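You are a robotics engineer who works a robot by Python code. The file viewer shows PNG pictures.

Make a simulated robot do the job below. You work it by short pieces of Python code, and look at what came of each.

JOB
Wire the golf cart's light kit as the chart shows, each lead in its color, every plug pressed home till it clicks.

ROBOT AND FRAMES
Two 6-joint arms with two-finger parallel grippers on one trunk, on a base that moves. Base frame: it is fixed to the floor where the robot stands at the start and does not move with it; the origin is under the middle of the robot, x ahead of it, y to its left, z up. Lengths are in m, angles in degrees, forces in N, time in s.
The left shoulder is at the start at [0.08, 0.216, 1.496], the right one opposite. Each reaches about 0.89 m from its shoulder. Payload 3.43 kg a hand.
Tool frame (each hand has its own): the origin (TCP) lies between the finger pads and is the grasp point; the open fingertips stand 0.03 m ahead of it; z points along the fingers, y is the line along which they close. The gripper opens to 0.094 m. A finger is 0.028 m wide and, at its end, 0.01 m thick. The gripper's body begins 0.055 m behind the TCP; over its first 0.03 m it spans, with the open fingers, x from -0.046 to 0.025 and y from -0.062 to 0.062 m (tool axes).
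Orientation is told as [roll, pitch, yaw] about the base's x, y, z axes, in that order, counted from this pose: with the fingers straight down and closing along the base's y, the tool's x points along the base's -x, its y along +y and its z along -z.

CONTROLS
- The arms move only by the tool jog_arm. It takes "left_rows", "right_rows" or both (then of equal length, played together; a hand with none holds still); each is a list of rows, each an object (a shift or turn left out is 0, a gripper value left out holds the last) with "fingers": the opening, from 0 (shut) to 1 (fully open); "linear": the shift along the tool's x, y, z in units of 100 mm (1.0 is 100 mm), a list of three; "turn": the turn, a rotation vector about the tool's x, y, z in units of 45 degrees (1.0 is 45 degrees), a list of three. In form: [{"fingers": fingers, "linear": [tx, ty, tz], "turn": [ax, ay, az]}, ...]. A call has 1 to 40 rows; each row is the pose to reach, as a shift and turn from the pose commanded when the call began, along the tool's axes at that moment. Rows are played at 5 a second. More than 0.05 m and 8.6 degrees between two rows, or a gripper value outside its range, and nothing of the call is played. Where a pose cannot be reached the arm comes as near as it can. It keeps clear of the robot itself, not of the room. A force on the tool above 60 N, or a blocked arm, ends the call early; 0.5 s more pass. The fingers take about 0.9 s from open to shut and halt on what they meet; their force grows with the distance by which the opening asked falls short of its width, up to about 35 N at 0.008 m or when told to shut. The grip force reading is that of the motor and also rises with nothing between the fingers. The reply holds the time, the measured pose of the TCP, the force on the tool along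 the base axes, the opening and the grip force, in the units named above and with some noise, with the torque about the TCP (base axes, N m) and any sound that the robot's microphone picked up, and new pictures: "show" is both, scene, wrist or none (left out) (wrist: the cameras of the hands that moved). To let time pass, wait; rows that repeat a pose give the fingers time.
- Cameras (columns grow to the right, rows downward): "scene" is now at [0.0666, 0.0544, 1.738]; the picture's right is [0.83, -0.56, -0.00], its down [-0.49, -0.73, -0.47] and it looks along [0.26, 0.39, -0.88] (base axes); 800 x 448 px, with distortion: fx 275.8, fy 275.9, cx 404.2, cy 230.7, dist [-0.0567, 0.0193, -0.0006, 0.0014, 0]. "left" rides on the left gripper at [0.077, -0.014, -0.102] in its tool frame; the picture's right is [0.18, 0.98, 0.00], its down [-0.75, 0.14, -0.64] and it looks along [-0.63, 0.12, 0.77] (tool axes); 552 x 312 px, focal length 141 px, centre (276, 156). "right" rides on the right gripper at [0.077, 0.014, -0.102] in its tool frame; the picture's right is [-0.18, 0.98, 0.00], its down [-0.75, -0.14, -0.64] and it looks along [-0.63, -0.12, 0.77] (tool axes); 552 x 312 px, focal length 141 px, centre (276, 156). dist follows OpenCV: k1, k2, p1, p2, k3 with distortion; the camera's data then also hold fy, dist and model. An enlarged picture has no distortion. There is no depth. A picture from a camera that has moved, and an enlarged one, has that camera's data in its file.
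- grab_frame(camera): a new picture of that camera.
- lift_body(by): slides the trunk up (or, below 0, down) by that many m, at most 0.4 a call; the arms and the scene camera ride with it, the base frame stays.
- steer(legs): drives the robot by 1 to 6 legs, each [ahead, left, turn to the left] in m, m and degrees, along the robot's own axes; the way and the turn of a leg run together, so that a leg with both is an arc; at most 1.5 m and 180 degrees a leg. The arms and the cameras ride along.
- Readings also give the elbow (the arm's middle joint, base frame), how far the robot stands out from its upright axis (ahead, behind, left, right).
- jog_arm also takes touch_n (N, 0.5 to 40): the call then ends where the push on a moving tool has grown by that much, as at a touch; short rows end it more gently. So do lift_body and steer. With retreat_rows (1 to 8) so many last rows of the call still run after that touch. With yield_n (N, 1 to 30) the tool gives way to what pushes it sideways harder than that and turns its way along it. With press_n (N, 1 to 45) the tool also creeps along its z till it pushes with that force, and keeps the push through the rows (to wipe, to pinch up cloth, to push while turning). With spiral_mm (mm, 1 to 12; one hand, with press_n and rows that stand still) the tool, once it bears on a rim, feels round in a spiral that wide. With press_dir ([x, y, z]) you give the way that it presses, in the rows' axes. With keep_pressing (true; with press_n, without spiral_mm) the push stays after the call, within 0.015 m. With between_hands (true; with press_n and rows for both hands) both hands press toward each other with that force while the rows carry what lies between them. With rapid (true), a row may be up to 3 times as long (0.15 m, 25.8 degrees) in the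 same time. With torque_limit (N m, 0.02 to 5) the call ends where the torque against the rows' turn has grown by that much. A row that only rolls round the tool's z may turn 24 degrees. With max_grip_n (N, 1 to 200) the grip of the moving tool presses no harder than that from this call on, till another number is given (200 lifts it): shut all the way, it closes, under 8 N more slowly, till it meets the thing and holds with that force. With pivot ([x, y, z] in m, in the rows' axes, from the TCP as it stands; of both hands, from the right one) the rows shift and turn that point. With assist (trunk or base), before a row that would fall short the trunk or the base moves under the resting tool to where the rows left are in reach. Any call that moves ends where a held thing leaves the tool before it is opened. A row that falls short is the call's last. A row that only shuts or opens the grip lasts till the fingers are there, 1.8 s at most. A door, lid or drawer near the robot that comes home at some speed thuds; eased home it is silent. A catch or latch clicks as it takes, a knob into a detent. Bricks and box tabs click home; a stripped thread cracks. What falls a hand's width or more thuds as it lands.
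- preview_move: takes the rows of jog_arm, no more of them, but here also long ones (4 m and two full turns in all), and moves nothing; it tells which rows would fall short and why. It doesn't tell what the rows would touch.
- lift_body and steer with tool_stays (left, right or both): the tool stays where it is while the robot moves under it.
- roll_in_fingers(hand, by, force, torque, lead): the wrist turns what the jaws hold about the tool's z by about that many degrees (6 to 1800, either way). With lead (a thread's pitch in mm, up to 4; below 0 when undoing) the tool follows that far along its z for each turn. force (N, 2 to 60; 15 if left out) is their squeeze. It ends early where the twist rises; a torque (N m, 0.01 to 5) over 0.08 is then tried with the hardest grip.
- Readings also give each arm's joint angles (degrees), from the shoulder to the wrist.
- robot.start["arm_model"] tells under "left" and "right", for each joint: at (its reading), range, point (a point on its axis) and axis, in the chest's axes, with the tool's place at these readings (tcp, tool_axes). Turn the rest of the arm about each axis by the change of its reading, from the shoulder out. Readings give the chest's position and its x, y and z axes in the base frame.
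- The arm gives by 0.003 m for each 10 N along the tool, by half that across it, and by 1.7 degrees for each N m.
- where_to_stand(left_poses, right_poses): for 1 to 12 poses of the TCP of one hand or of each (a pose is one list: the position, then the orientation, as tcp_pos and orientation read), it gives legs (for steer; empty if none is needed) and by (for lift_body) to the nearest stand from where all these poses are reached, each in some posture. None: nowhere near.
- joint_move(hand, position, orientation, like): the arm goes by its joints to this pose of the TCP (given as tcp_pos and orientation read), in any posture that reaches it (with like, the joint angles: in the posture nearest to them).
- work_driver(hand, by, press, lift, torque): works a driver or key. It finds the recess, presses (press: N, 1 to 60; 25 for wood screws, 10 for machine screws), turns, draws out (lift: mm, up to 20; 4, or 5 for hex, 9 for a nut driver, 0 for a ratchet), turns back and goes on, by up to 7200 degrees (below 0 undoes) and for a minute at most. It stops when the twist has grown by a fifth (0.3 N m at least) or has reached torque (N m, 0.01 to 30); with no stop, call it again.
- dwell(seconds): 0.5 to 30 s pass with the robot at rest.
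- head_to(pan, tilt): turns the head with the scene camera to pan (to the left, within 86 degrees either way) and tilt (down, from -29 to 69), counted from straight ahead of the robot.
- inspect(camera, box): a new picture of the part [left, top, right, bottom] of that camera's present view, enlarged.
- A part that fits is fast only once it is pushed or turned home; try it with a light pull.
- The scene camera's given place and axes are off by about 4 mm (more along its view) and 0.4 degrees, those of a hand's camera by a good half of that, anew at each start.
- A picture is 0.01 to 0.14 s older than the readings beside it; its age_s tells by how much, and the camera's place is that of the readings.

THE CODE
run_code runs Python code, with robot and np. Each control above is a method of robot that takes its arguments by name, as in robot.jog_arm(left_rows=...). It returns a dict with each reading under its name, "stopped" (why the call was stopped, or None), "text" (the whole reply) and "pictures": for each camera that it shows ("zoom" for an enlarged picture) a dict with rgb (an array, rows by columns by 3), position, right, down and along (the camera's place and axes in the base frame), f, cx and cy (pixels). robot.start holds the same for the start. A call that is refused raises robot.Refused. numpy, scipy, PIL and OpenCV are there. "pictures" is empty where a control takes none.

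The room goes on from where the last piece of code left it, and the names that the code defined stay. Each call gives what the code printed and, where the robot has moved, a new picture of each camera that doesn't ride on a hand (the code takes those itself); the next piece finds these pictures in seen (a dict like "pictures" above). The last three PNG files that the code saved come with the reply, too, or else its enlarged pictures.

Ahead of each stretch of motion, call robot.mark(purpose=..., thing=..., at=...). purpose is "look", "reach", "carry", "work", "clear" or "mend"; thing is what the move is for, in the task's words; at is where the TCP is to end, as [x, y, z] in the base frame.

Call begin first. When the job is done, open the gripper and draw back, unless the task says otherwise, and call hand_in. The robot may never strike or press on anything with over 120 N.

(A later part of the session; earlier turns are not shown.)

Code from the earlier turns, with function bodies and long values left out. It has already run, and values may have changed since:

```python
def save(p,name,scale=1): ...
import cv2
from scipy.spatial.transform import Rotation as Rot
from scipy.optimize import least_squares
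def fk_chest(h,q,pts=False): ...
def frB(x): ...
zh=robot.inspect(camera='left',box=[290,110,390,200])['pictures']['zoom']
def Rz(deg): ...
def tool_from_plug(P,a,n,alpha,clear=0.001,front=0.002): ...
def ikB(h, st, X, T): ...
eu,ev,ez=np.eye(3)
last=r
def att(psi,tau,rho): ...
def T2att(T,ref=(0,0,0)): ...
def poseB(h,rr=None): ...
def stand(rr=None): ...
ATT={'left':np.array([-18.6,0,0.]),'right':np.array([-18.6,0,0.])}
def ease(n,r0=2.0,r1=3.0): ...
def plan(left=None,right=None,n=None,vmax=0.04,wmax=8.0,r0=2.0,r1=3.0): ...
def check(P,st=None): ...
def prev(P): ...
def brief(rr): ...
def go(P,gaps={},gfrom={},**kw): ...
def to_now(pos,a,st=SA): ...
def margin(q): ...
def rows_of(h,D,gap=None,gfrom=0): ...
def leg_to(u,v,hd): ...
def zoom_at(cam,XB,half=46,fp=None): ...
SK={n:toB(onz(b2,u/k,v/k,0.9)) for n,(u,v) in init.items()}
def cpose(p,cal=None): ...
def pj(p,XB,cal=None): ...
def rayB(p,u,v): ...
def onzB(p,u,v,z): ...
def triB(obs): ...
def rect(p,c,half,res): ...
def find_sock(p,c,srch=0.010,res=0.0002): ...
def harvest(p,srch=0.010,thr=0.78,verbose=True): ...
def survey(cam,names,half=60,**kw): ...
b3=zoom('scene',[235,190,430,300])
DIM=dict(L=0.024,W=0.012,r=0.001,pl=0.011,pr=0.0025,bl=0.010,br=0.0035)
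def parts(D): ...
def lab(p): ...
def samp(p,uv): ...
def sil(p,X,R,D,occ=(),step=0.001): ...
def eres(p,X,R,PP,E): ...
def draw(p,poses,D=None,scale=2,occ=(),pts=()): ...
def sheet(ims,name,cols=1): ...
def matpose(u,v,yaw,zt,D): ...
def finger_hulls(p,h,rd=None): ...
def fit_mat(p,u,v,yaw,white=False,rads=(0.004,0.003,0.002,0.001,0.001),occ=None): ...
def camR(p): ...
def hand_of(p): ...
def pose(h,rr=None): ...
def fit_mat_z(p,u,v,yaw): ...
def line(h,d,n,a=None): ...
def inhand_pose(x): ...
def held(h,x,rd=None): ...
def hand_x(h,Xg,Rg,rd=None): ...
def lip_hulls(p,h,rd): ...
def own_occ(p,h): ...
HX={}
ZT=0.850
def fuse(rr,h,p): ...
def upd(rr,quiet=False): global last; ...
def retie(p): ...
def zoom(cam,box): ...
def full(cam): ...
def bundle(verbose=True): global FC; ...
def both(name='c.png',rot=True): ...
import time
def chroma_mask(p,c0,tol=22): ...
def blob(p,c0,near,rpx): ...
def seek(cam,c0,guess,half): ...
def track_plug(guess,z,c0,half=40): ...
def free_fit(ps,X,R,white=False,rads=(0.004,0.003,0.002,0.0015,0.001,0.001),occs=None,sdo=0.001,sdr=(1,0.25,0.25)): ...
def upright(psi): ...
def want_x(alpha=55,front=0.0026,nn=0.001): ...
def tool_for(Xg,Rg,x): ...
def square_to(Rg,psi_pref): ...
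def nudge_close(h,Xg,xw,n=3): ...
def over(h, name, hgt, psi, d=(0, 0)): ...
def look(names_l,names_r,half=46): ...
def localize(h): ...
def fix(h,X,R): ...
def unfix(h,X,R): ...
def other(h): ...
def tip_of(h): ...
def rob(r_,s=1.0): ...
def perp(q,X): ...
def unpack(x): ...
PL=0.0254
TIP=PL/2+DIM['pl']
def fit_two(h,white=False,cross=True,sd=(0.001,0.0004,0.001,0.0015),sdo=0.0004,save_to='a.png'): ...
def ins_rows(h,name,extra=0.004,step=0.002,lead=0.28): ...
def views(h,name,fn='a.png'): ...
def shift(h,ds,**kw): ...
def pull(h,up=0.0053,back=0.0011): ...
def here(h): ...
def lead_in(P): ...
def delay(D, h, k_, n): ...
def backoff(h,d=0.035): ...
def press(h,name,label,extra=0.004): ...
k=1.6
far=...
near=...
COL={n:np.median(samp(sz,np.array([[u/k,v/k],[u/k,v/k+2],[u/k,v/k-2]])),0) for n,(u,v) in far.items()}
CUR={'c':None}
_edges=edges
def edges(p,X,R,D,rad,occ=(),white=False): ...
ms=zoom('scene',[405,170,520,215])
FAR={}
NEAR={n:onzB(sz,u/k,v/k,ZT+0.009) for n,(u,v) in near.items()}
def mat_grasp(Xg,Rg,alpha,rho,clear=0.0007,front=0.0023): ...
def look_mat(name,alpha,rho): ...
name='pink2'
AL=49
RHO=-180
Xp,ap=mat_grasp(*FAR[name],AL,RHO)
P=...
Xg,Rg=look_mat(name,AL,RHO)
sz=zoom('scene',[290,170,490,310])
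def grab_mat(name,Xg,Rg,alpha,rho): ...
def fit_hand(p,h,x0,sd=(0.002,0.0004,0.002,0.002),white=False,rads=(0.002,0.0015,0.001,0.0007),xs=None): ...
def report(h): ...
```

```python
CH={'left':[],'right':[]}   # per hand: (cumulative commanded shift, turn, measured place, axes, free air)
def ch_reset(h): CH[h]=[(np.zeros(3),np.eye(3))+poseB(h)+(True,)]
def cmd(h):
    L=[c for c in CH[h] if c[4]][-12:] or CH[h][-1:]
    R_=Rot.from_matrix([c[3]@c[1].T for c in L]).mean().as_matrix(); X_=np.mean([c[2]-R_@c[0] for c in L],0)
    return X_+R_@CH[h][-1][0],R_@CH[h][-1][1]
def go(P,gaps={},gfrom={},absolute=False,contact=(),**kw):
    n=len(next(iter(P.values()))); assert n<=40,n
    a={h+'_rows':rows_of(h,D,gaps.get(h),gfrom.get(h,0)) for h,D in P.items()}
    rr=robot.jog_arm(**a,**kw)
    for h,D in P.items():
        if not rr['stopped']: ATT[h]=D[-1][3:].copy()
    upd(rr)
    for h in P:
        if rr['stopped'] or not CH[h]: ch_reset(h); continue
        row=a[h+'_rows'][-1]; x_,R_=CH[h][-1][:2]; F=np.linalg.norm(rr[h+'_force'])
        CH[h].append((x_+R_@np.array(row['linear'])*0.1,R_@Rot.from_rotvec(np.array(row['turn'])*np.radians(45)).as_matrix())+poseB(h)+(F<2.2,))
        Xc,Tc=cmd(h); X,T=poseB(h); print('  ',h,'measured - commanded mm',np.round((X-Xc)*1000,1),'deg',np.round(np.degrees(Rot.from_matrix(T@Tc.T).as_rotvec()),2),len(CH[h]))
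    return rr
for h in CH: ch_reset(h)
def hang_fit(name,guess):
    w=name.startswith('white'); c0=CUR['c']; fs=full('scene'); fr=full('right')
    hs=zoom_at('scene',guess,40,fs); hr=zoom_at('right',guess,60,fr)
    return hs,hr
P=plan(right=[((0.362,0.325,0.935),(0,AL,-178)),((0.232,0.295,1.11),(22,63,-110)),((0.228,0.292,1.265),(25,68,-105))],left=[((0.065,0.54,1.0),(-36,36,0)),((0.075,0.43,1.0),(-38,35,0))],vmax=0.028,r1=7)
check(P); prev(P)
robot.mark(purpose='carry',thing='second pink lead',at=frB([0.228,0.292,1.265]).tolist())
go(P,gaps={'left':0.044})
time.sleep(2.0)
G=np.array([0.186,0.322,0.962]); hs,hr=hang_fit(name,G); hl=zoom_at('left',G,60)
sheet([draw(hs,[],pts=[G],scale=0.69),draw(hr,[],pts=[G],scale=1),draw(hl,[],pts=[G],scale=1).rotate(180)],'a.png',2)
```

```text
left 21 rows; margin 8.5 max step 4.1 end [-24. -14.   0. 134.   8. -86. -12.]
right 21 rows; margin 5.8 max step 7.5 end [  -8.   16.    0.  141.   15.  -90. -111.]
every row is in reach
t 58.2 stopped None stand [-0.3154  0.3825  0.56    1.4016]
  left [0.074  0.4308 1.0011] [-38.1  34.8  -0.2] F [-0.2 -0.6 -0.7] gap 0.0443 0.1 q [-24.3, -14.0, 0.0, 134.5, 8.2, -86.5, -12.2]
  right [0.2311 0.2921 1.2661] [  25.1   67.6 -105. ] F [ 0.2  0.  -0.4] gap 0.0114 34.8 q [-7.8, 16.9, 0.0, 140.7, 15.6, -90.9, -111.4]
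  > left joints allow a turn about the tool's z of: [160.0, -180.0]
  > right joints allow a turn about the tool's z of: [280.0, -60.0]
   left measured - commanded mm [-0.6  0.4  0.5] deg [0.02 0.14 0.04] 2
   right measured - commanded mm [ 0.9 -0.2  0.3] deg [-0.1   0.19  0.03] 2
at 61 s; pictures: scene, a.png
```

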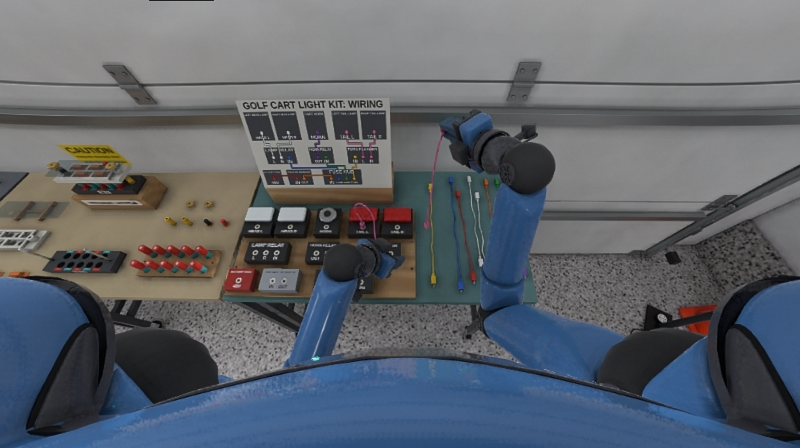

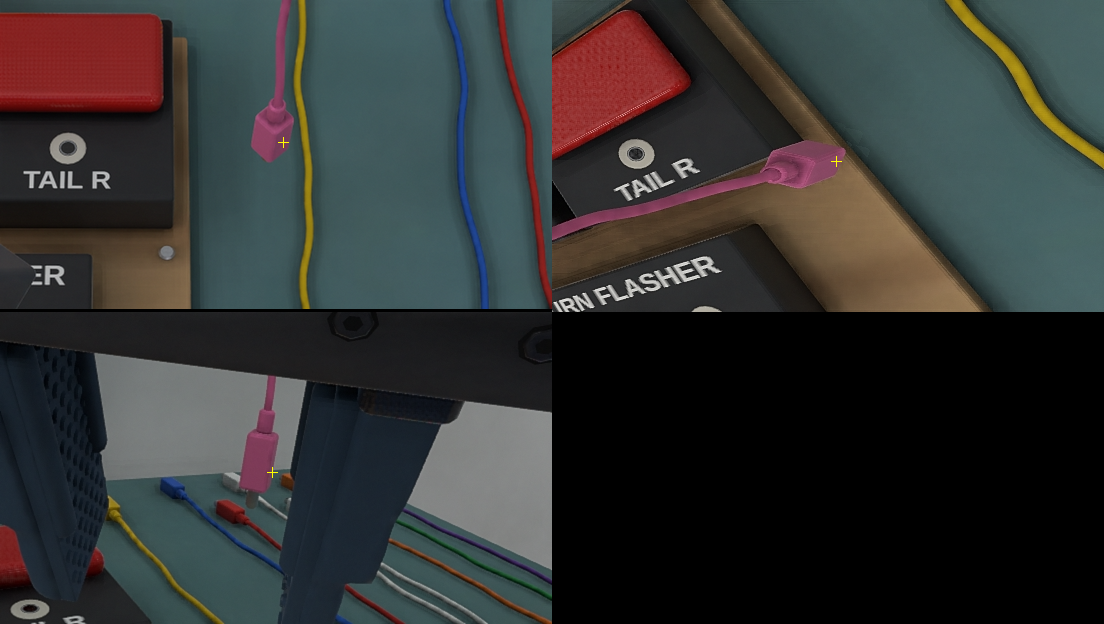

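```python
def free_fit(ps,X,R,white=False,rads=(0.004,0.003,0.002,0.0012,0.0008),occs=None,sdo=0.0007,sdr=(1,0.15,0.15),sdx=0.01,verbose=True):
    PP=parts(DIM); n=len(ps); x=np.zeros(6+2*n); occs=occs or [()]*n; B=[perp(p,X) for p in ps]
    def un(x,j): return X+x[:3]+B[j]@x[6+2*j:8+2*j],R@Rot.from_rotvec(x[3:6]*100).as_matrix()
    for rad in rads:
        EE=[edges(p,*un(x,j),DIM,rad,occs[j],white) for j,p in enumerate(ps)]
        w=np.array([sdo if j else 1e-5 for j in range(n)]).repeat(2)
        so=least_squares(lambda x:np.concatenate([rob(eres(p,*un(x,j),PP,EE[j])/0.8) for j,p in enumerate(ps)]+[x[6:]/w,x[:3]/sdx,x[3:6]*100/np.array(sdr)]),x,x_scale=1e-3,max_nfev=12); x=so.x
    Xf,Rf=un(x,0); m=sum(len(E) for E in EE); sc_=float(np.mean(np.minimum(np.abs(so.fun[:m]),3)))*100/max(m,1)**0.5
    if verbose: print('plug',Xf,'axis',np.round(Rf[:,0],3),'face',round(np.degrees(np.arctan2(-Rf[1,2],-Rf[0,2])),1),'n',[len(E) for E in EE],'rms',(np.std(so.fun[:m])*0.8).round(2),'off',np.round(x[8:]*1000,1))
    return Xf,Rf,[un(x,j) for j in range(n)],sc_,m
def blob2(p,c0,near,rpx,white=False):
    if white:
        L=lab(p); m=((np.hypot(L[...,1],L[...,2])<7)&(L[...,0]>0.72*np.percentile(L[...,0],99.7))).astype(np.uint8)
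    else: m=chroma_mask(p,c0).astype(np.uint8)
    dt=cv2.distanceTransform(m,cv2.DIST_L2,5); yy,xx=np.mgrid[:m.shape[0],:m.shape[1]]; dt=dt*(np.hypot(xx-near[0],yy-near[1])<rpx)
    k_=dt>0.75*dt.max(); return np.array([xx[k_].mean(),yy[k_].mean()])
def find_hang(ps,G,white=False,psi=-40,rpx=60,occs=None):
    X2,e=triB([(p,*blob2(p,CUR['c'],pj(p,G),rpx,white)) for p in ps]); print('blob',X2,np.round(e*1000,1))
    res=[free_fit(ps,X2,upright(psi+d),white,occs=occs) for d in (-30,0,30)]; b=min(res,key=lambda r_:r_[3])
    sheet([draw(p,[q],scale=552/p['rgb'].shape[1]) for p,q in zip(ps,b[2])],'b.png',2); return b[0],b[1]
def approach_hang(Xg,Rg,label,psi=-35,white=False,back=0.045):
    Rg=square_to(Rg,psi); Xp,Tp=tool_for(Xg,Rg,want_x()); ap=T2att(Tp,(psi,35,0)); ap[2]=np.clip(ap[2],-4,4); print(Xp,ap)
    P=plan(left=[(Xp+Rg[:,2]*back+[0,0,0.008],ap),(Xp,ap)],vmax=0.03); check(P)
    robot.mark(purpose='reach',thing=label,at=frB(Xp).tolist()); go(P)
    hl=zoom_at('left',Xg,46); f=free_fit([hl],Xg,Rg,white,occs=[finger_hulls(hl,'left')],sdr=(0.2,0.03,0.03),sdx=0.003,rads=(0.004,0.003,0.002,0.0012,0.0008))
    draw(hl,[f[2][0]]).rotate(180).save('a.png'); X,T=poseB('left'); print('plug in tool mm',np.round(T.T@(f[0]-X)*1000,1),'slant',hand_x('left',f[0],f[1])[3]*1000); return f
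Xg,Rg=find_hang([hs,hr,hl],G)
f=approach_hang(Xg,Rg,'second pink lead, hanging plug')
```

```text
blob [0.1889 0.3277 0.9672] [0.7 0.6 0.2]
plug [0.1886 0.3272 0.9663] axis [ 0.009  0.027 -1.   ] face -46.3 n [57, 71, 99] rms 0.22 off [-0.9  1.   0.6  0.5]
plug [0.1886 0.3272 0.9663] axis [ 0.009  0.026 -1.   ] face -46.3 n [57, 71, 99] rms 0.22 off [-0.9  1.   0.6  0.5]
plug [0.1885 0.3272 0.9664] axis [ 0.009  0.025 -1.   ] face -45.9 n [57, 71, 100] rms 0.25 off [-0.9  1.   0.6  0.4]
[0.1758 0.3398 0.9891] [-44.2378  34.2856   2.522 ]
left 7 rows; margin 14.0 max step 5.0 end [-29.   6.   0. 111.   9. -84. -17.]
t 62.7 stopped None stand [-0.3154  0.3825  0.5618  1.4016]
  left [0.1751 0.339  0.9877] [-43.9  34.1   2.8] F [-0.3 -0.9  0.3] gap 0.0443 0.0 q [-29.2, 6.5, 0.0, 110.9, 8.5, -84.2, -16.4]
  right [0.231  0.2921 1.266 ] [  25.1   67.6 -105. ] F [ 0.3 -0.2 -0.1] gap 0.0114 35.0 q [-7.8, 16.9, 0.0, 140.7, 15.5, -90.9, -111.4]
  > left joints allow a turn about the tool's z of: [150.0, -180.0]
   left measured - commanded mm [-0.9 -0.2 -0.5] deg [0.17 0.08 0.09] 3
plug [0.1913 0.3273 0.9658] axis [ 0.029  0.022 -0.999] face -46.6 n [88] rms 0.38 off []
plug in tool mm [-4.   3.  29.3] slant 56.14601043839591
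at 63 s; pictures: scene, b.png, a.png
```

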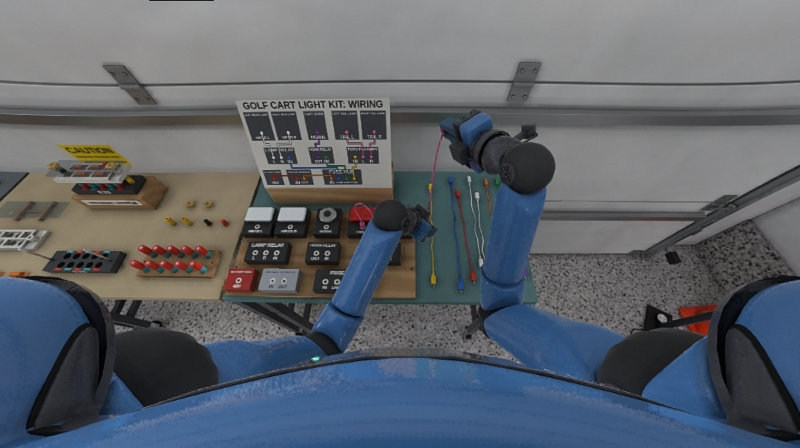

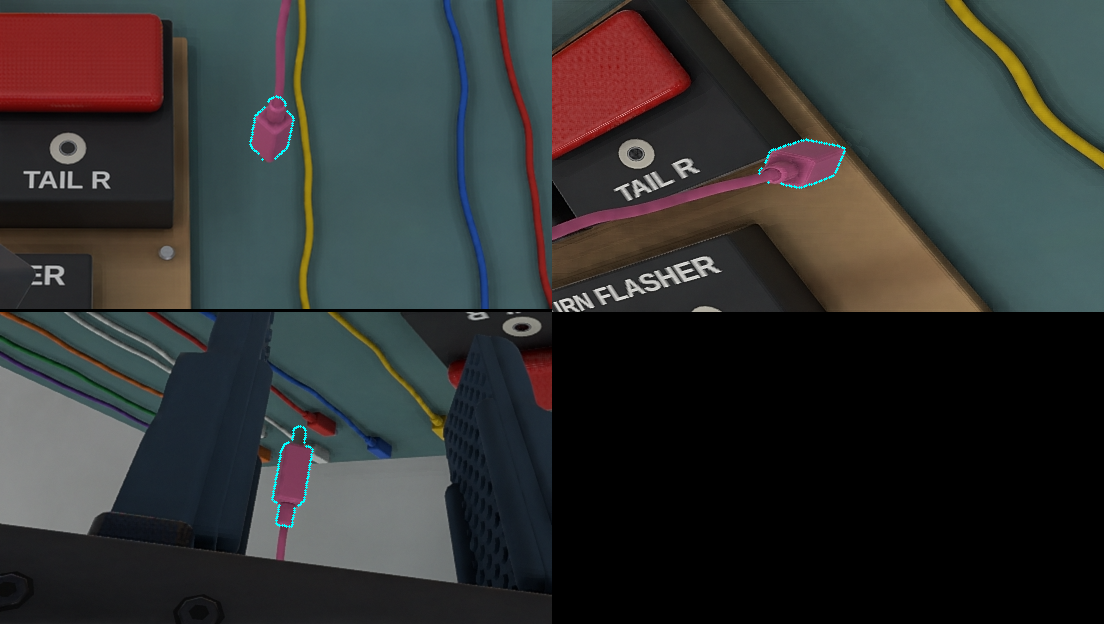

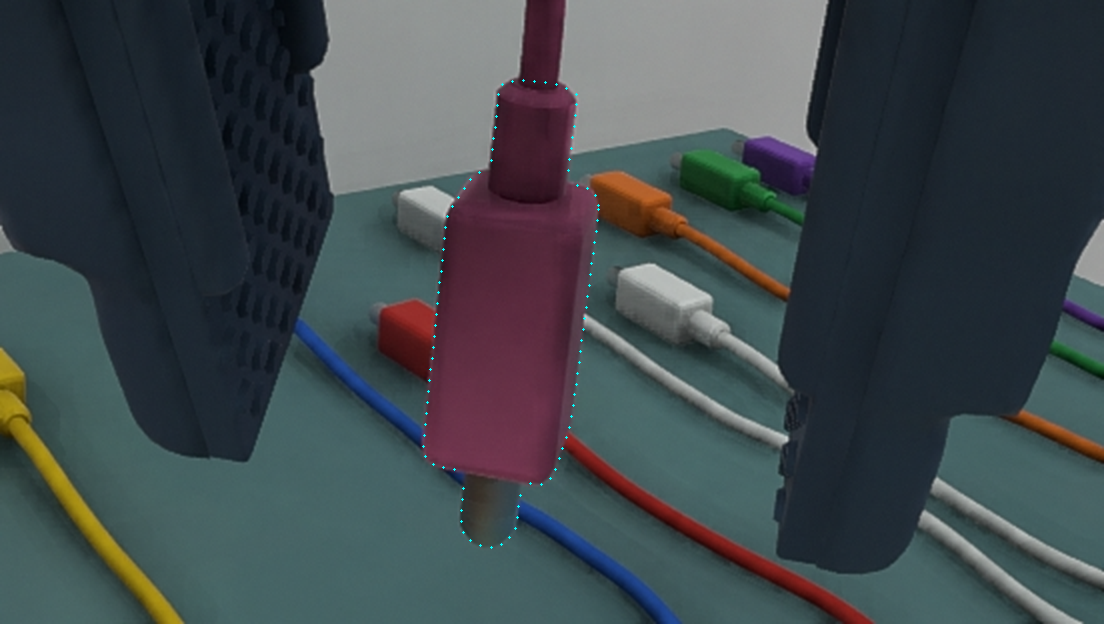

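```python
def catch(f,white=False):
    xw=want_x(); sl=hand_x('left',f[0],f[1])[3]
    nudge_close('left',f[0],xw,n=2)
    hl=zoom_at('left',f[0],46); HX['left']=fit_hand(hl,'left',np.r_[xw[:3],0.5*(sl+0.055)],sd=(0.002,0.0004,0.002,0.0012),white=white); report('left')
    draw(hl,[held('left',HX['left'])],occ=own_occ(hl,'left')).rotate(180).save('b.png')
    return 0.0105<last['left_finger_gap']<0.0122
assert catch(f)
P=plan(left=[over('left','TAILR',0.05,-5,(-0.012,-0.035)),over('left','TAILR',0.010,18)],right=[((0.20,0.22,1.13),(32,52,-55)),over('right',(0.17,0.235,0.92),0.0,35)],vmax=0.035,r1=4)
check(P); prev(P)
robot.mark(purpose='carry',thing='second pink lead to TAIL R',at=frB(P['left'][-1,:3]).tolist())
go(P)
look(['TAILR','FR'],['TAILR','FR','HTURN']); localize('left'); localize('right')
HX['left'],_=fit_two('left',save_to='a.png'); report('left')
sz=zoom('scene',[290,170,490,310]); save(sz,'c.png',1.6)
D,Xhome=ins_rows('left','TAILR')
```

```text
t 63.8 stopped None stand [-0.3154  0.3826  0.56    1.4016]
  left [0.1791 0.3398 0.9898] [-43.8  34.2   3. ] F [-1.1  0.4 -0.3] gap 0.0112 34.6 q [-28.9, 6.9, 0.0, 110.6, 8.7, -84.5, -16.6]
  right [0.231  0.2921 1.266 ] [  25.1   67.6 -105. ] F [ 0.7 -0.   0.4] gap 0.0114 35.1 q [-7.8, 16.9, 0.0, 140.7, 15.5, -90.9, -111.4]
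  > left joints allow a turn about the tool's z of: [150.0, -190.0]
   left measured - commanded mm [-0.3 -0.2  0.7] deg [0.16 0.01 0.06] 4
in hand [-2.55 -0.12 29.72 56.08] from [-2.01  0.   28.88 55.57] n 27 rms 0.73
left plug front clear of fingertips mm 3.23 tip edge middle at n 1.96
left 16 rows; margin 28.4 max step 5.0 end [-34.   9.   0. 100. -26. -86.  48.]
right 16 rows; margin 6.5 max step 6.1 end [  5. -11.   0. 122.  25. -79. -38.]
every row is in reach
t 67.4 stopped None stand [-0.3155  0.3827  0.56    1.4016]
  left [0.2077 0.41   0.9427] [17.4 33.9 -0.6] F [-0.2  0.4 -0.2] gap 0.0112 35.6 q [-34.1, 8.8, 0.0, 99.6, -25.7, -85.9, 48.2]
  right [0.1494 0.2229 0.9605] [35.2 41.   0.3] F [-0.4 -0.6  0. ] gap 0.0114 34.5 q [5.4, -11.4, 0.0, 122.2, 25.5, -78.3, -37.6]
  > left joints allow a turn about the tool's z of: [220.0, -120.0]
  > right joints allow a turn about the tool's z of: [210.0, -130.0]
   left measured - commanded mm [-0.7  0.1 -0.8] deg [-0.11 -0.07 -0.07] 5
   right measured - commanded mm [-0.5  0.7 -1.7] deg [0.13 0.08 0.05] 3
left 80 [('TAILR', [-0.9, 0.6], 0.95)]
left 81 [('FR', [-0.7, 0.5], 0.94)]
right 82 [('TAILR', [-1.7, -0.7], 0.91)]
right 83 [('FR', [-1.2, -0.7], 0.92)]
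right 84 [('HIN', [-1.0, -1.2], 0.89), ('HLAMP', [-1.0, -0.9], 0.89), ('HHORN', [-1.0, -0.8], 0.88), ('HTURN', [-1.0, -0.6], 0.9)]
left located: shift mm [ 0.58 -0.71  0.21] turn 0.01 n 2 rms 0.11
right located: shift mm [ 0.84 -0.2   0.25] turn 0.02 n 6 rms 0.1
left in hand [-2.78 -0.17 29.83 54.79  0.13 -0.14] n 46 20 rms 0.85
left plug front clear of fingertips mm 2.89 tip edge middle at n 2.18
tip over socket mm [ 0.   -1.06  8.49] axis [-0.02  -0.012 -1.   ]
at 67 s; pictures: scene, b.png, a.png, c.png
```

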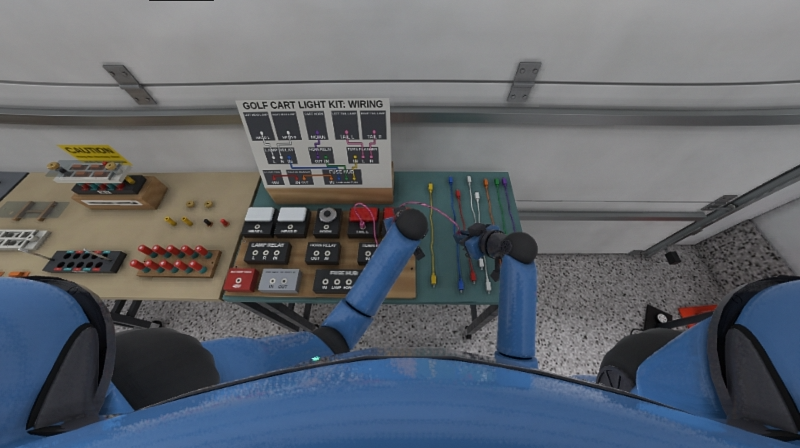

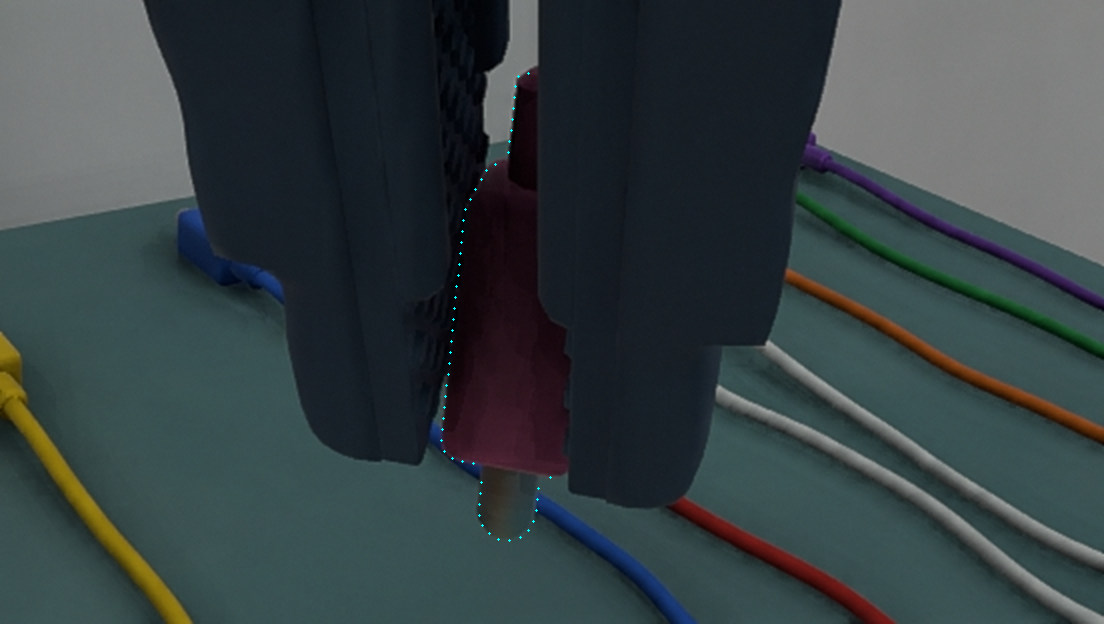

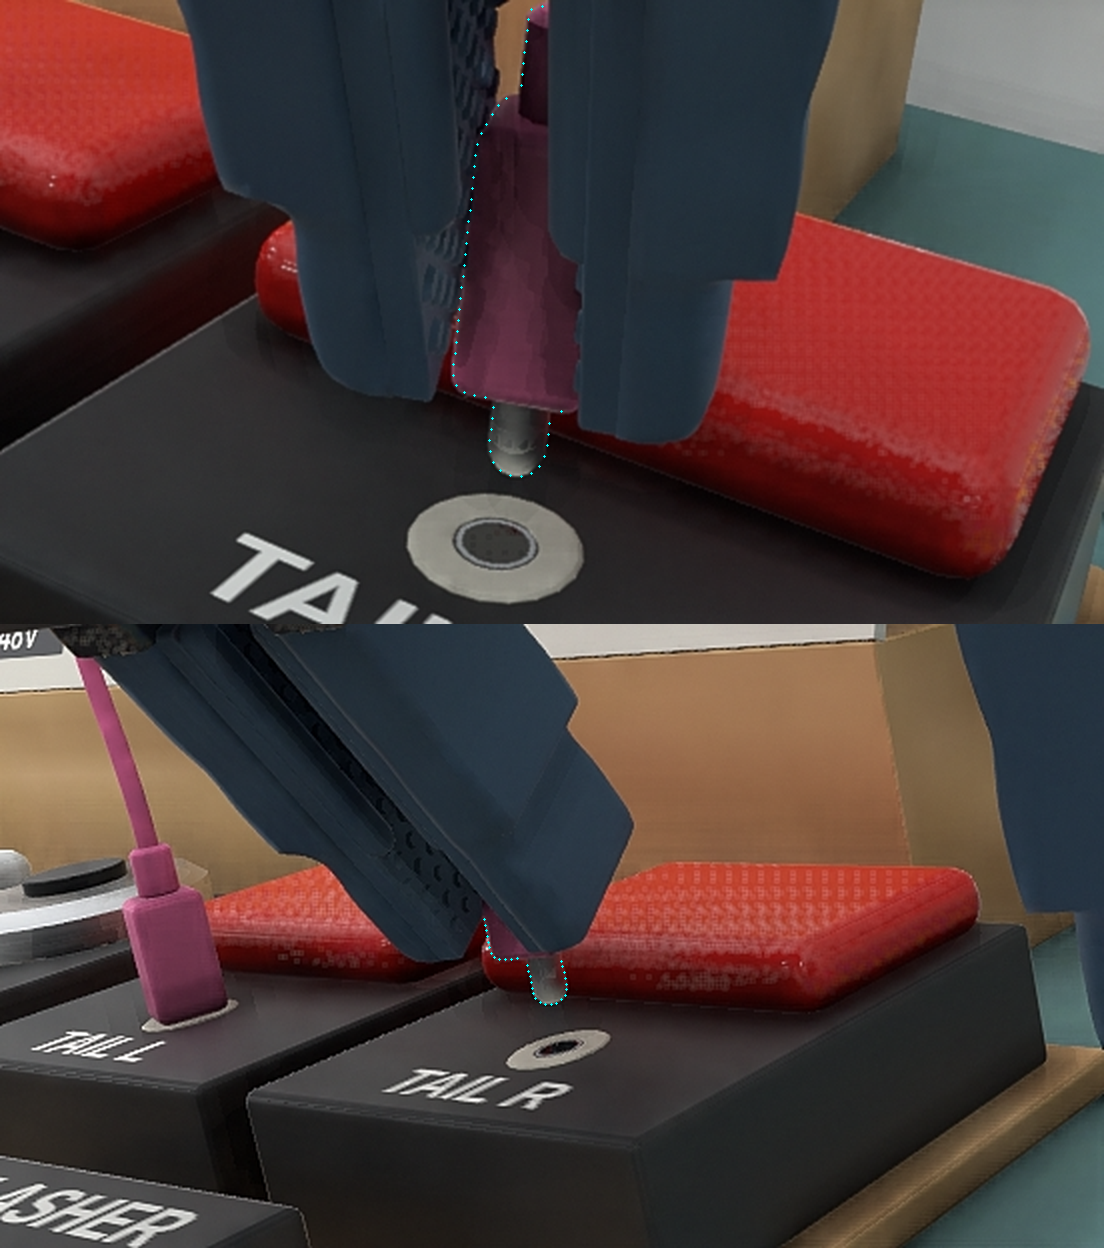

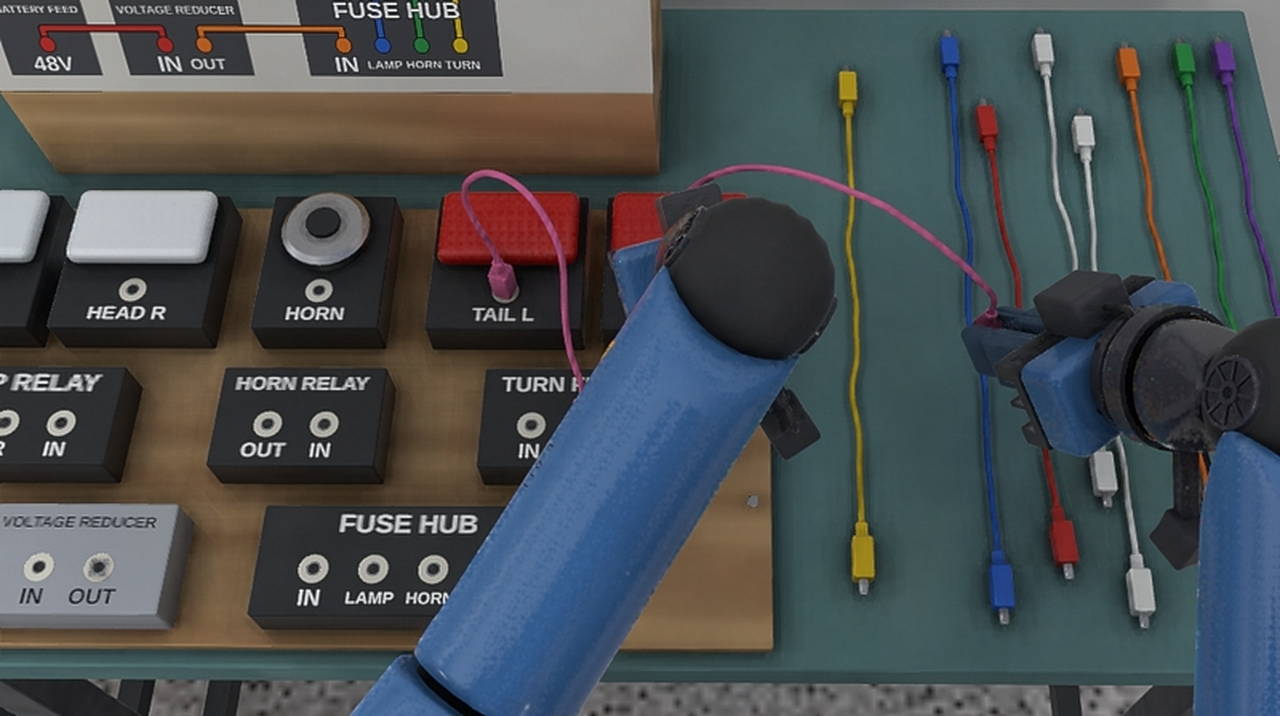

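```python
def ins_rows(h,name,extra=0.004,step=0.0025,lead=0.2):
    tip,R=tip_of(h); S=SK[name]; X,T=poseB(h); a0=T2att(T,ATT[h]); d=S-tip
    print('tip over socket mm',np.round(-d*1000,2),'axis',np.round(R[:,0],3))
    dR=Rot.from_rotvec(np.cross(R[:,0],-ez)).as_matrix(); a1=T2att(dR@T,a0); arm=T@(inhand_pose(HX[h])[0]+inhand_pose(HX[h])[1][:,0]*TIP)
    c=arm-dR@arm+d*[1,1,0]; gap=-d[2]; home=gap+DIM['pl']; fw=-R[:,2]*[1,1,0]; D=[]
    n0=max(2,int(np.ceil((gap-0.001)/0.004)))
    for i in range(n0): s=(i+1)/n0; w=min(1,s*1.5); D.append(np.r_[X+c*w-ez*(gap-0.001)*s,a0+(a1-a0)*w])
    z=gap-0.001; m=int(np.ceil((home+extra-z)/step))
    for z in np.linspace(z,home+extra,m+1)[1:]: D.append(np.r_[X+c-ez*z+fw*lead*max(0,z-home),a1])
    return np.array(D),X+c-ez*home
def pull(h,up=0.0053,back=0.0008):
    n=held(h,HX[h])[1][:,2]*[1,1,0]; d=ez*up+n*back
    return shift(h,[d*0.6,d,d,d])
press('left','TAILR','pink plug into TAIL R')
views('left','TAILR')
```

```text
tip over socket mm [ 0.   -1.06  8.49] axis [-0.02  -0.012 -1.   ]
t 69.5 stopped None stand [-0.3174  0.3833  0.5618  1.3997]
  left [0.208  0.4094 0.9241] [17.7 35.7  0. ] F [-0.6 -0.4  9.6] gap 0.0112 35.0 q [-34.8, 7.7, 0.0, 96.9, -27.6, -81.8, 50.3]
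  right [0.1489 0.223  0.9625] [35.1 41.1  0.2] F [-0.3 -0.7 -0.7] gap 0.0114 34.4 q [5.4, -11.5, 0.0, 122.4, 25.5, -78.4, -37.7]
  > left joints allow a turn about the tool's z of: [220.0, -120.0]
  > heard: snap
   left measured - commanded mm [-0.2 -1.3  3.5] deg [ 0.06 -0.57 -0.24] 6
from home mm [ 1.18 -1.06  0.25]
t 70.6 stopped None stand [-0.3147  0.3833  0.5545  1.4001]
  left [0.2087 0.4097 0.9242] [18.  34.8  0.3] F [-1.5 -1.  -0.8] gap 0.0112 34.8 q [-34.6, 8.0, 0.0, 97.0, -27.0, -82.8, 49.8]
  right [0.1502 0.2225 0.9611] [35.1 41.1  0.2] F [-0.2 -0.   0. ] gap 0.0114 35.5 q [5.4, -11.5, 0.0, 122.5, 25.5, -78.4, -37.6]
  > left joints allow a turn about the tool's z of: [220.0, -120.0]
   left measured - commanded mm [ 1.  -0.6 -2.5] deg [-0.04  0.33 -0.2 ] 7
after pull, from home mm [ 1.85 -0.8   0.34]
at 71 s; pictures: scene, a.png
```

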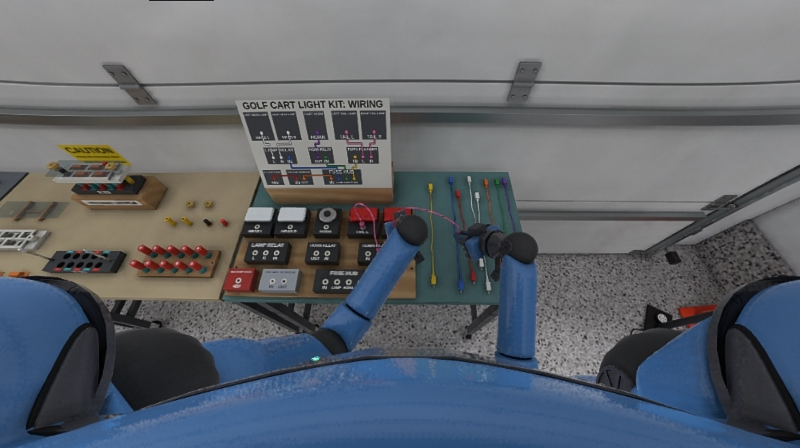

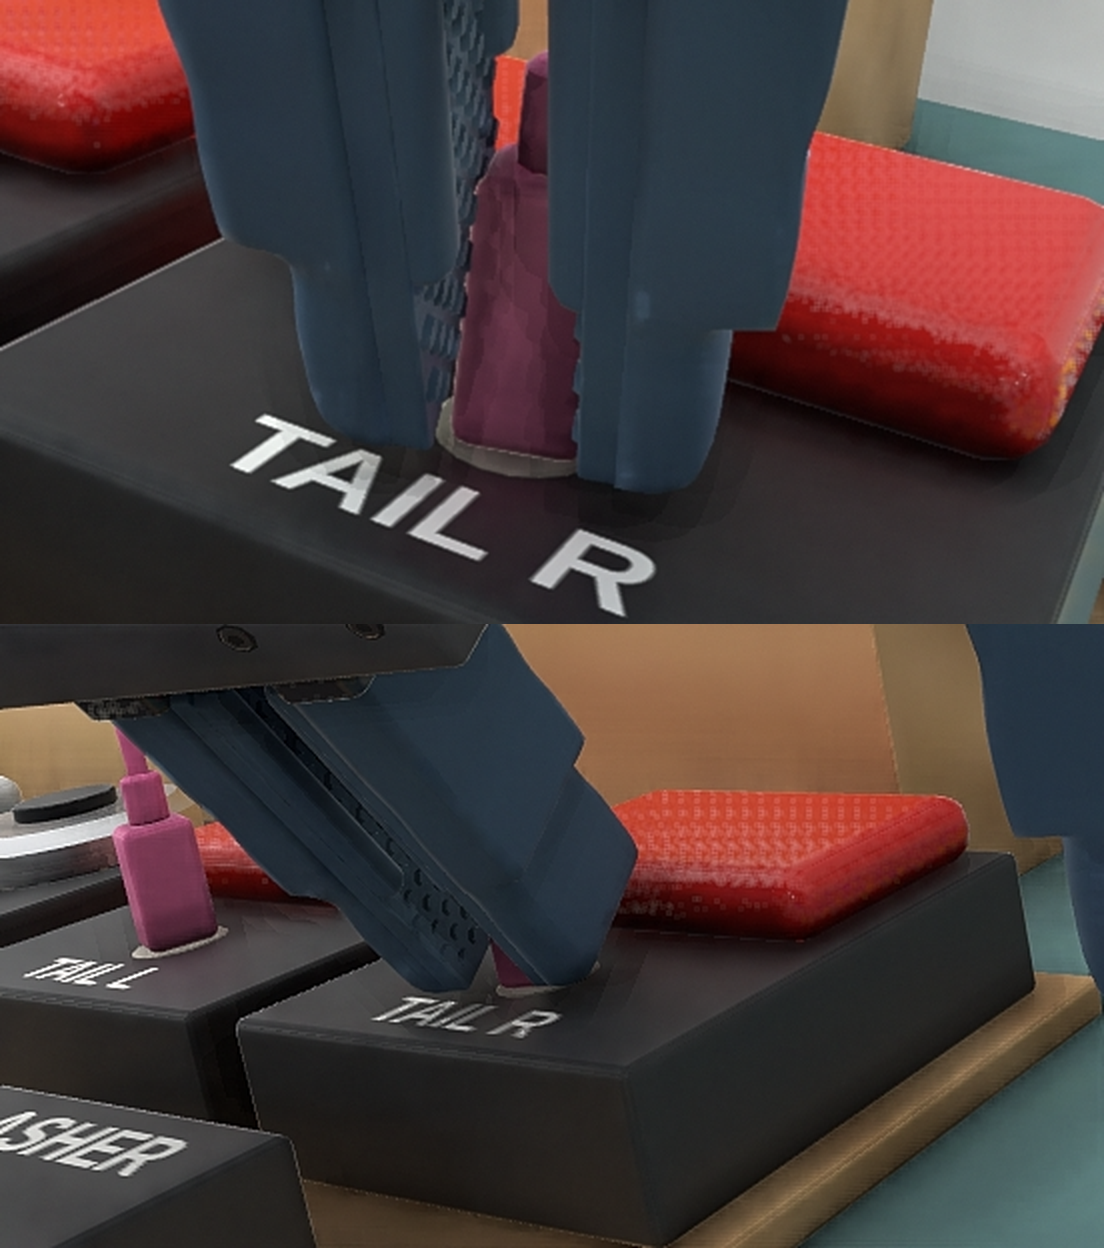

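```python
def arch(a,b,L=0.285):
    A=(SK[a] if isinstance(a,str) else np.array(a))+[0,0,0.035]; B=(SK[b] if isinstance(b,str) else np.array(b))+[0,0,0.035]
    t=np.linspace(0,1,40)[:,None]; lo,hi=0,0.4
    for _ in range(25):
        h_=(lo+hi)/2; C=(1-t)**3*A+3*t*(1-t)**2*(A+ez*h_)+3*t*t*(1-t)*(B+ez*h_)+t**3*B
        if np.linalg.norm(np.diff(C,axis=0),axis=1).sum()>L: hi=h_
        else: lo=h_
    return np.r_[[A-ez*z for z in (0.03,0.02,0.01)],C,[B-ez*z for z in (0.01,0.02,0.03)]]
ARCH={'pink1':arch('TAILL','FL')}
def boxes(h,gap):
    s=1 if h=='right' else -1; g=gap/2
    return {'tips':((-.014,.014),(-g-.01,g+.01),(0.01,0.03)),'fingers':((-.016,.016),(-g-.019,g+.019),(-0.055,0.01)),'body':((-.025,.025),(-.057,.057),(-.10,-.052)),'motor':((-.047,-.02),(-.03,.03),(-.115,-.07)),'camera':((.058,.104),(s*.014-.025,s*.014+.025),(-.128,-.083)),'arm':((.03,.08),(-.012+s*.01,.012+s*.01),(-.15,-.11))}
def segd(Pt,a,b):
    t=np.clip((Pt-a)@(b-a)/((b-a)@(b-a)),0,1); return np.linalg.norm(Pt-a-t[:,None]*(b-a),axis=1)
def elbow_of(h,X,T,st=None):
    st=st or stand(); s=ikB(h,st,X,T)
    if not s: return None
    P_=fk_chest(h,s[0],True)[2]; return np.array([st[0],st[1],st[3]])+Rz(st[2])@P_[3]
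def hand_dist(h,X,T,gap,Pt,st=None):
    q=(Pt-X)@T; best=(9,'')
    for n,b in boxes(h,gap).items():
        b=np.array(b); d=np.maximum(b[:,0]-q,q-b[:,1]); v=np.linalg.norm(np.maximum(d,0),axis=1)+np.minimum(d.max(1),0); best=min(best,(v.min(),n))
    W=X-T[:,2]*0.205; best=min(best,((segd(Pt,X-T[:,2]*0.14,W)-0.043).min(),'wrist')); E=elbow_of(h,X,T,st)
    if E is not None: best=min(best,((segd(Pt,W,E)-0.045).min(),'forearm'))
    return best
def hand_pts(h,X,T,gap,st=None):
    Q=np.concatenate([np.stack(np.meshgrid(*[np.linspace(*r_,3) for r_ in b]),-1).reshape(-1,3) for b in boxes(h,gap).values()]); Q=X+Q@T.T
    W=X-T[:,2]*0.205; E=elbow_of(h,X,T,st); E=W if E is None else E; S_=np.array([[1,0,0],[-1,0,0],[0,1,0],[0,-1,0],[0,0,1],[0,0,-1],[.7,.7,0],[.7,-.7,0],[-.7,.7,0],[-.7,-.7,0]])*0.044
    return np.r_[Q,(np.r_[np.linspace(X-T[:,2]*0.14,W,3),np.linspace(W,E,8)][:,None]+S_[None]).reshape(-1,3)]
def clear(P,gaps={},st=None,skip=()):
    n=len(next(iter(P.values()))); F={h:P[h] if h in P else np.repeat(here(h)[None],n,0) for h in ('left','right')}; g={h:gaps.get(h,last[h+'_finger_gap']) for h in F}
    for h in P:
        for nm,A in ARCH.items():
            if nm in skip: continue
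            r_=[hand_dist(h,d[:3],att(*d[3:]),g[h],A,st)+(i,) for i,d in enumerate(F[h])]; m=min(r_)
            if m[0]<0.03: print('  ',h,'to',nm,round(m[0]*1000),'mm',m[1],'row',m[2],'| end',round(r_[-1][0]*1000),r_[-1][1])
    m=min(hand_dist('left',F['left'][i,:3],att(*F['left'][i,3:]),g['left'],hand_pts('right',F['right'][i,:3],att(*F['right'][i,3:]),g['right'],st),st)+(i,) for i in range(n)); print('   hands apart',round(m[0]*1000),'mm',m[1],'row',m[2])
    if 'left' in HX:
        pass
print('arch top',ARCH['pink1'][:,2].max())
sheet([draw(sz,[],pts=ARCH['pink1'][::2],scale=1.38),draw(full('right'),[],pts=ARCH['pink1'][::2]).rotate(180)],'a.png')
P=plan(left=[backoff('left'),((0.075,0.42,0.995),(0,36,0)),((0.065,0.53,0.995),(-20,36,0)),((0.09,0.62,0.99),(-35,36,0))],right=[over('right','FR',0.035,22,(0.004,-0.06)),over('right','FR',0.010,10)],vmax=0.032,r1=4)
n=len(P['left']); P['right']=delay(P['right'],'right',5,n)
check(P); clear(P,{'left':0.024}); prev(P)
```

```text
arch top 1.0431439688311481
left 15 rows; margin 7.2 max step 15.1 end [ 21. -14.   0. 132.  29. -95. -48.]
right 15 rows; margin 20.7 max step 10.7 end [-48.  -5.   0. 113. -25. -75.  38.]
   left to pink1 24 mm body row 0 | end 120 tips
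   right to pink1 15 mm fingers row 14 | end 15 fingers
   hands apart 70 mm body row 2
every row is in reach
at 71 s; pictures: scene, a.png
```

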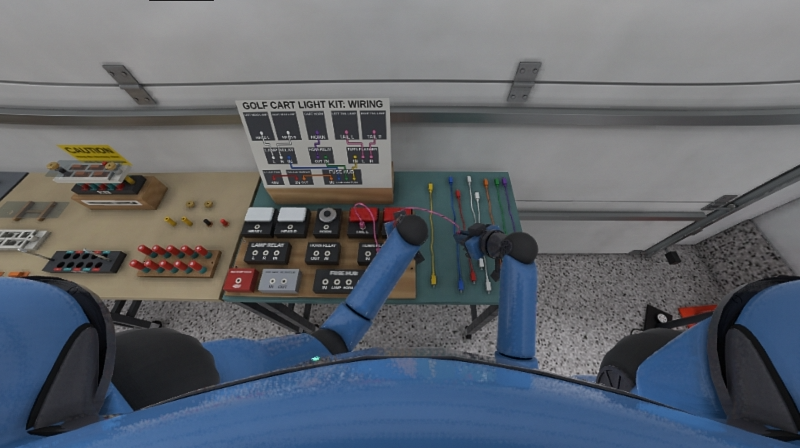

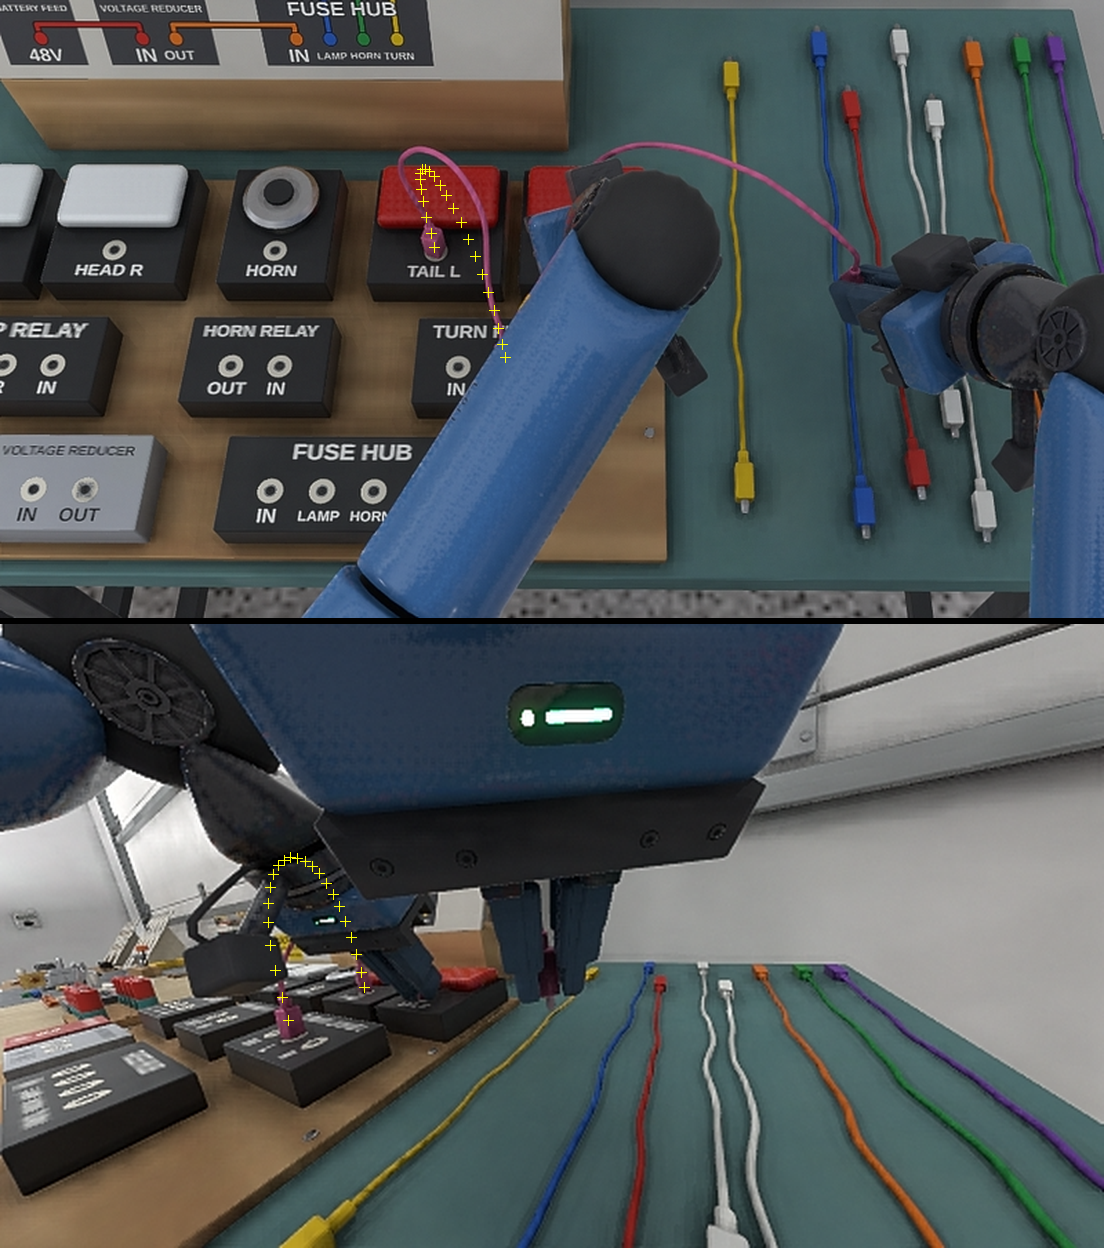

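```python
robot.mark(purpose='carry',thing='second pink lead to the flasher R socket',at=frB(P['right'][-1,:3]).tolist())
go(lead_in(P),gaps={'left':0.024})
look(['FIN','HRIN','HORN'],['FR','FIN','HRIN']); localize('left'); localize('right')
HX['right'],_=fit_two('right',save_to='a.png',sd=(0.0006,0.0003,0.0006,0.0008)); report('right')
sz=zoom('scene',[290,170,490,310]); save(sz,'c.png',1.6)
D,Xhome=ins_rows('right','FR')
```

```text
t 74.6 stopped None stand [-0.3159  0.3833  0.56    1.4012]
  left [0.0865 0.62   0.9927] [-33.9  36.6   0.9] F [ 0.1  0.6 -0.7] gap 0.0242 0.0 q [21.3, -14.9, 0.0, 132.9, 29.7, -94.7, -47.9]
  right [0.1075 0.4292 0.9443] [10.1 40.8  0.1] F [ 0.1 -0.1 -0.5] gap 0.0114 35.0 q [-48.0, -5.4, 0.0, 113.5, -24.8, -75.4, 37.8]
  > left joints allow a turn about the tool's z of: [120.0, -220.0]
  > right joints allow a turn about the tool's z of: [130.0, -210.0]
   left measured - commanded mm [-1.1 -0.1  0.7] deg [ 0.04 -0.42  0.13] 8
   right measured - commanded mm [-1.2 -0.5  1. ] deg [ 0.16 -0.1   0.02] 4
left 90 [('FIN', [0.5, -1.6], 0.96), ('FR', [0.6, -1.8], 0.95)]
left 91 [('HROUT', [0.5, -1.5], 0.96), ('HRIN', [0.5, -1.5], 0.97)]
left 92 [('HORN', [0.6, -1.6], 0.96)]
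right 93 [('FR', [0.4, 0.5], 0.93)]
right 94 [('FIN', [0.3, 0.7], 0.94)]
right 95 [('HROUT', [0.3, 0.5], 0.91), ('HRIN', [0.3, 0.6], 0.93)]
left located: shift mm [-0.33  1.41 -0.12] turn 0.02 n 5 rms 0.14
right located: shift mm [-0.28 -0.54 -0.03] turn 0.01 n 4 rms 0.21
right in hand [-4.72  0.02 32.31 49.    0.38 -0.08] n 49 44 rms 0.67
right plug front clear of fingertips mm 2.16 tip edge middle at n 5.08
tip over socket mm [-1.47 -1.29 11.69] axis [-0.003  0.001 -1.   ]
at 75 s; pictures: scene, a.png, c.png
```

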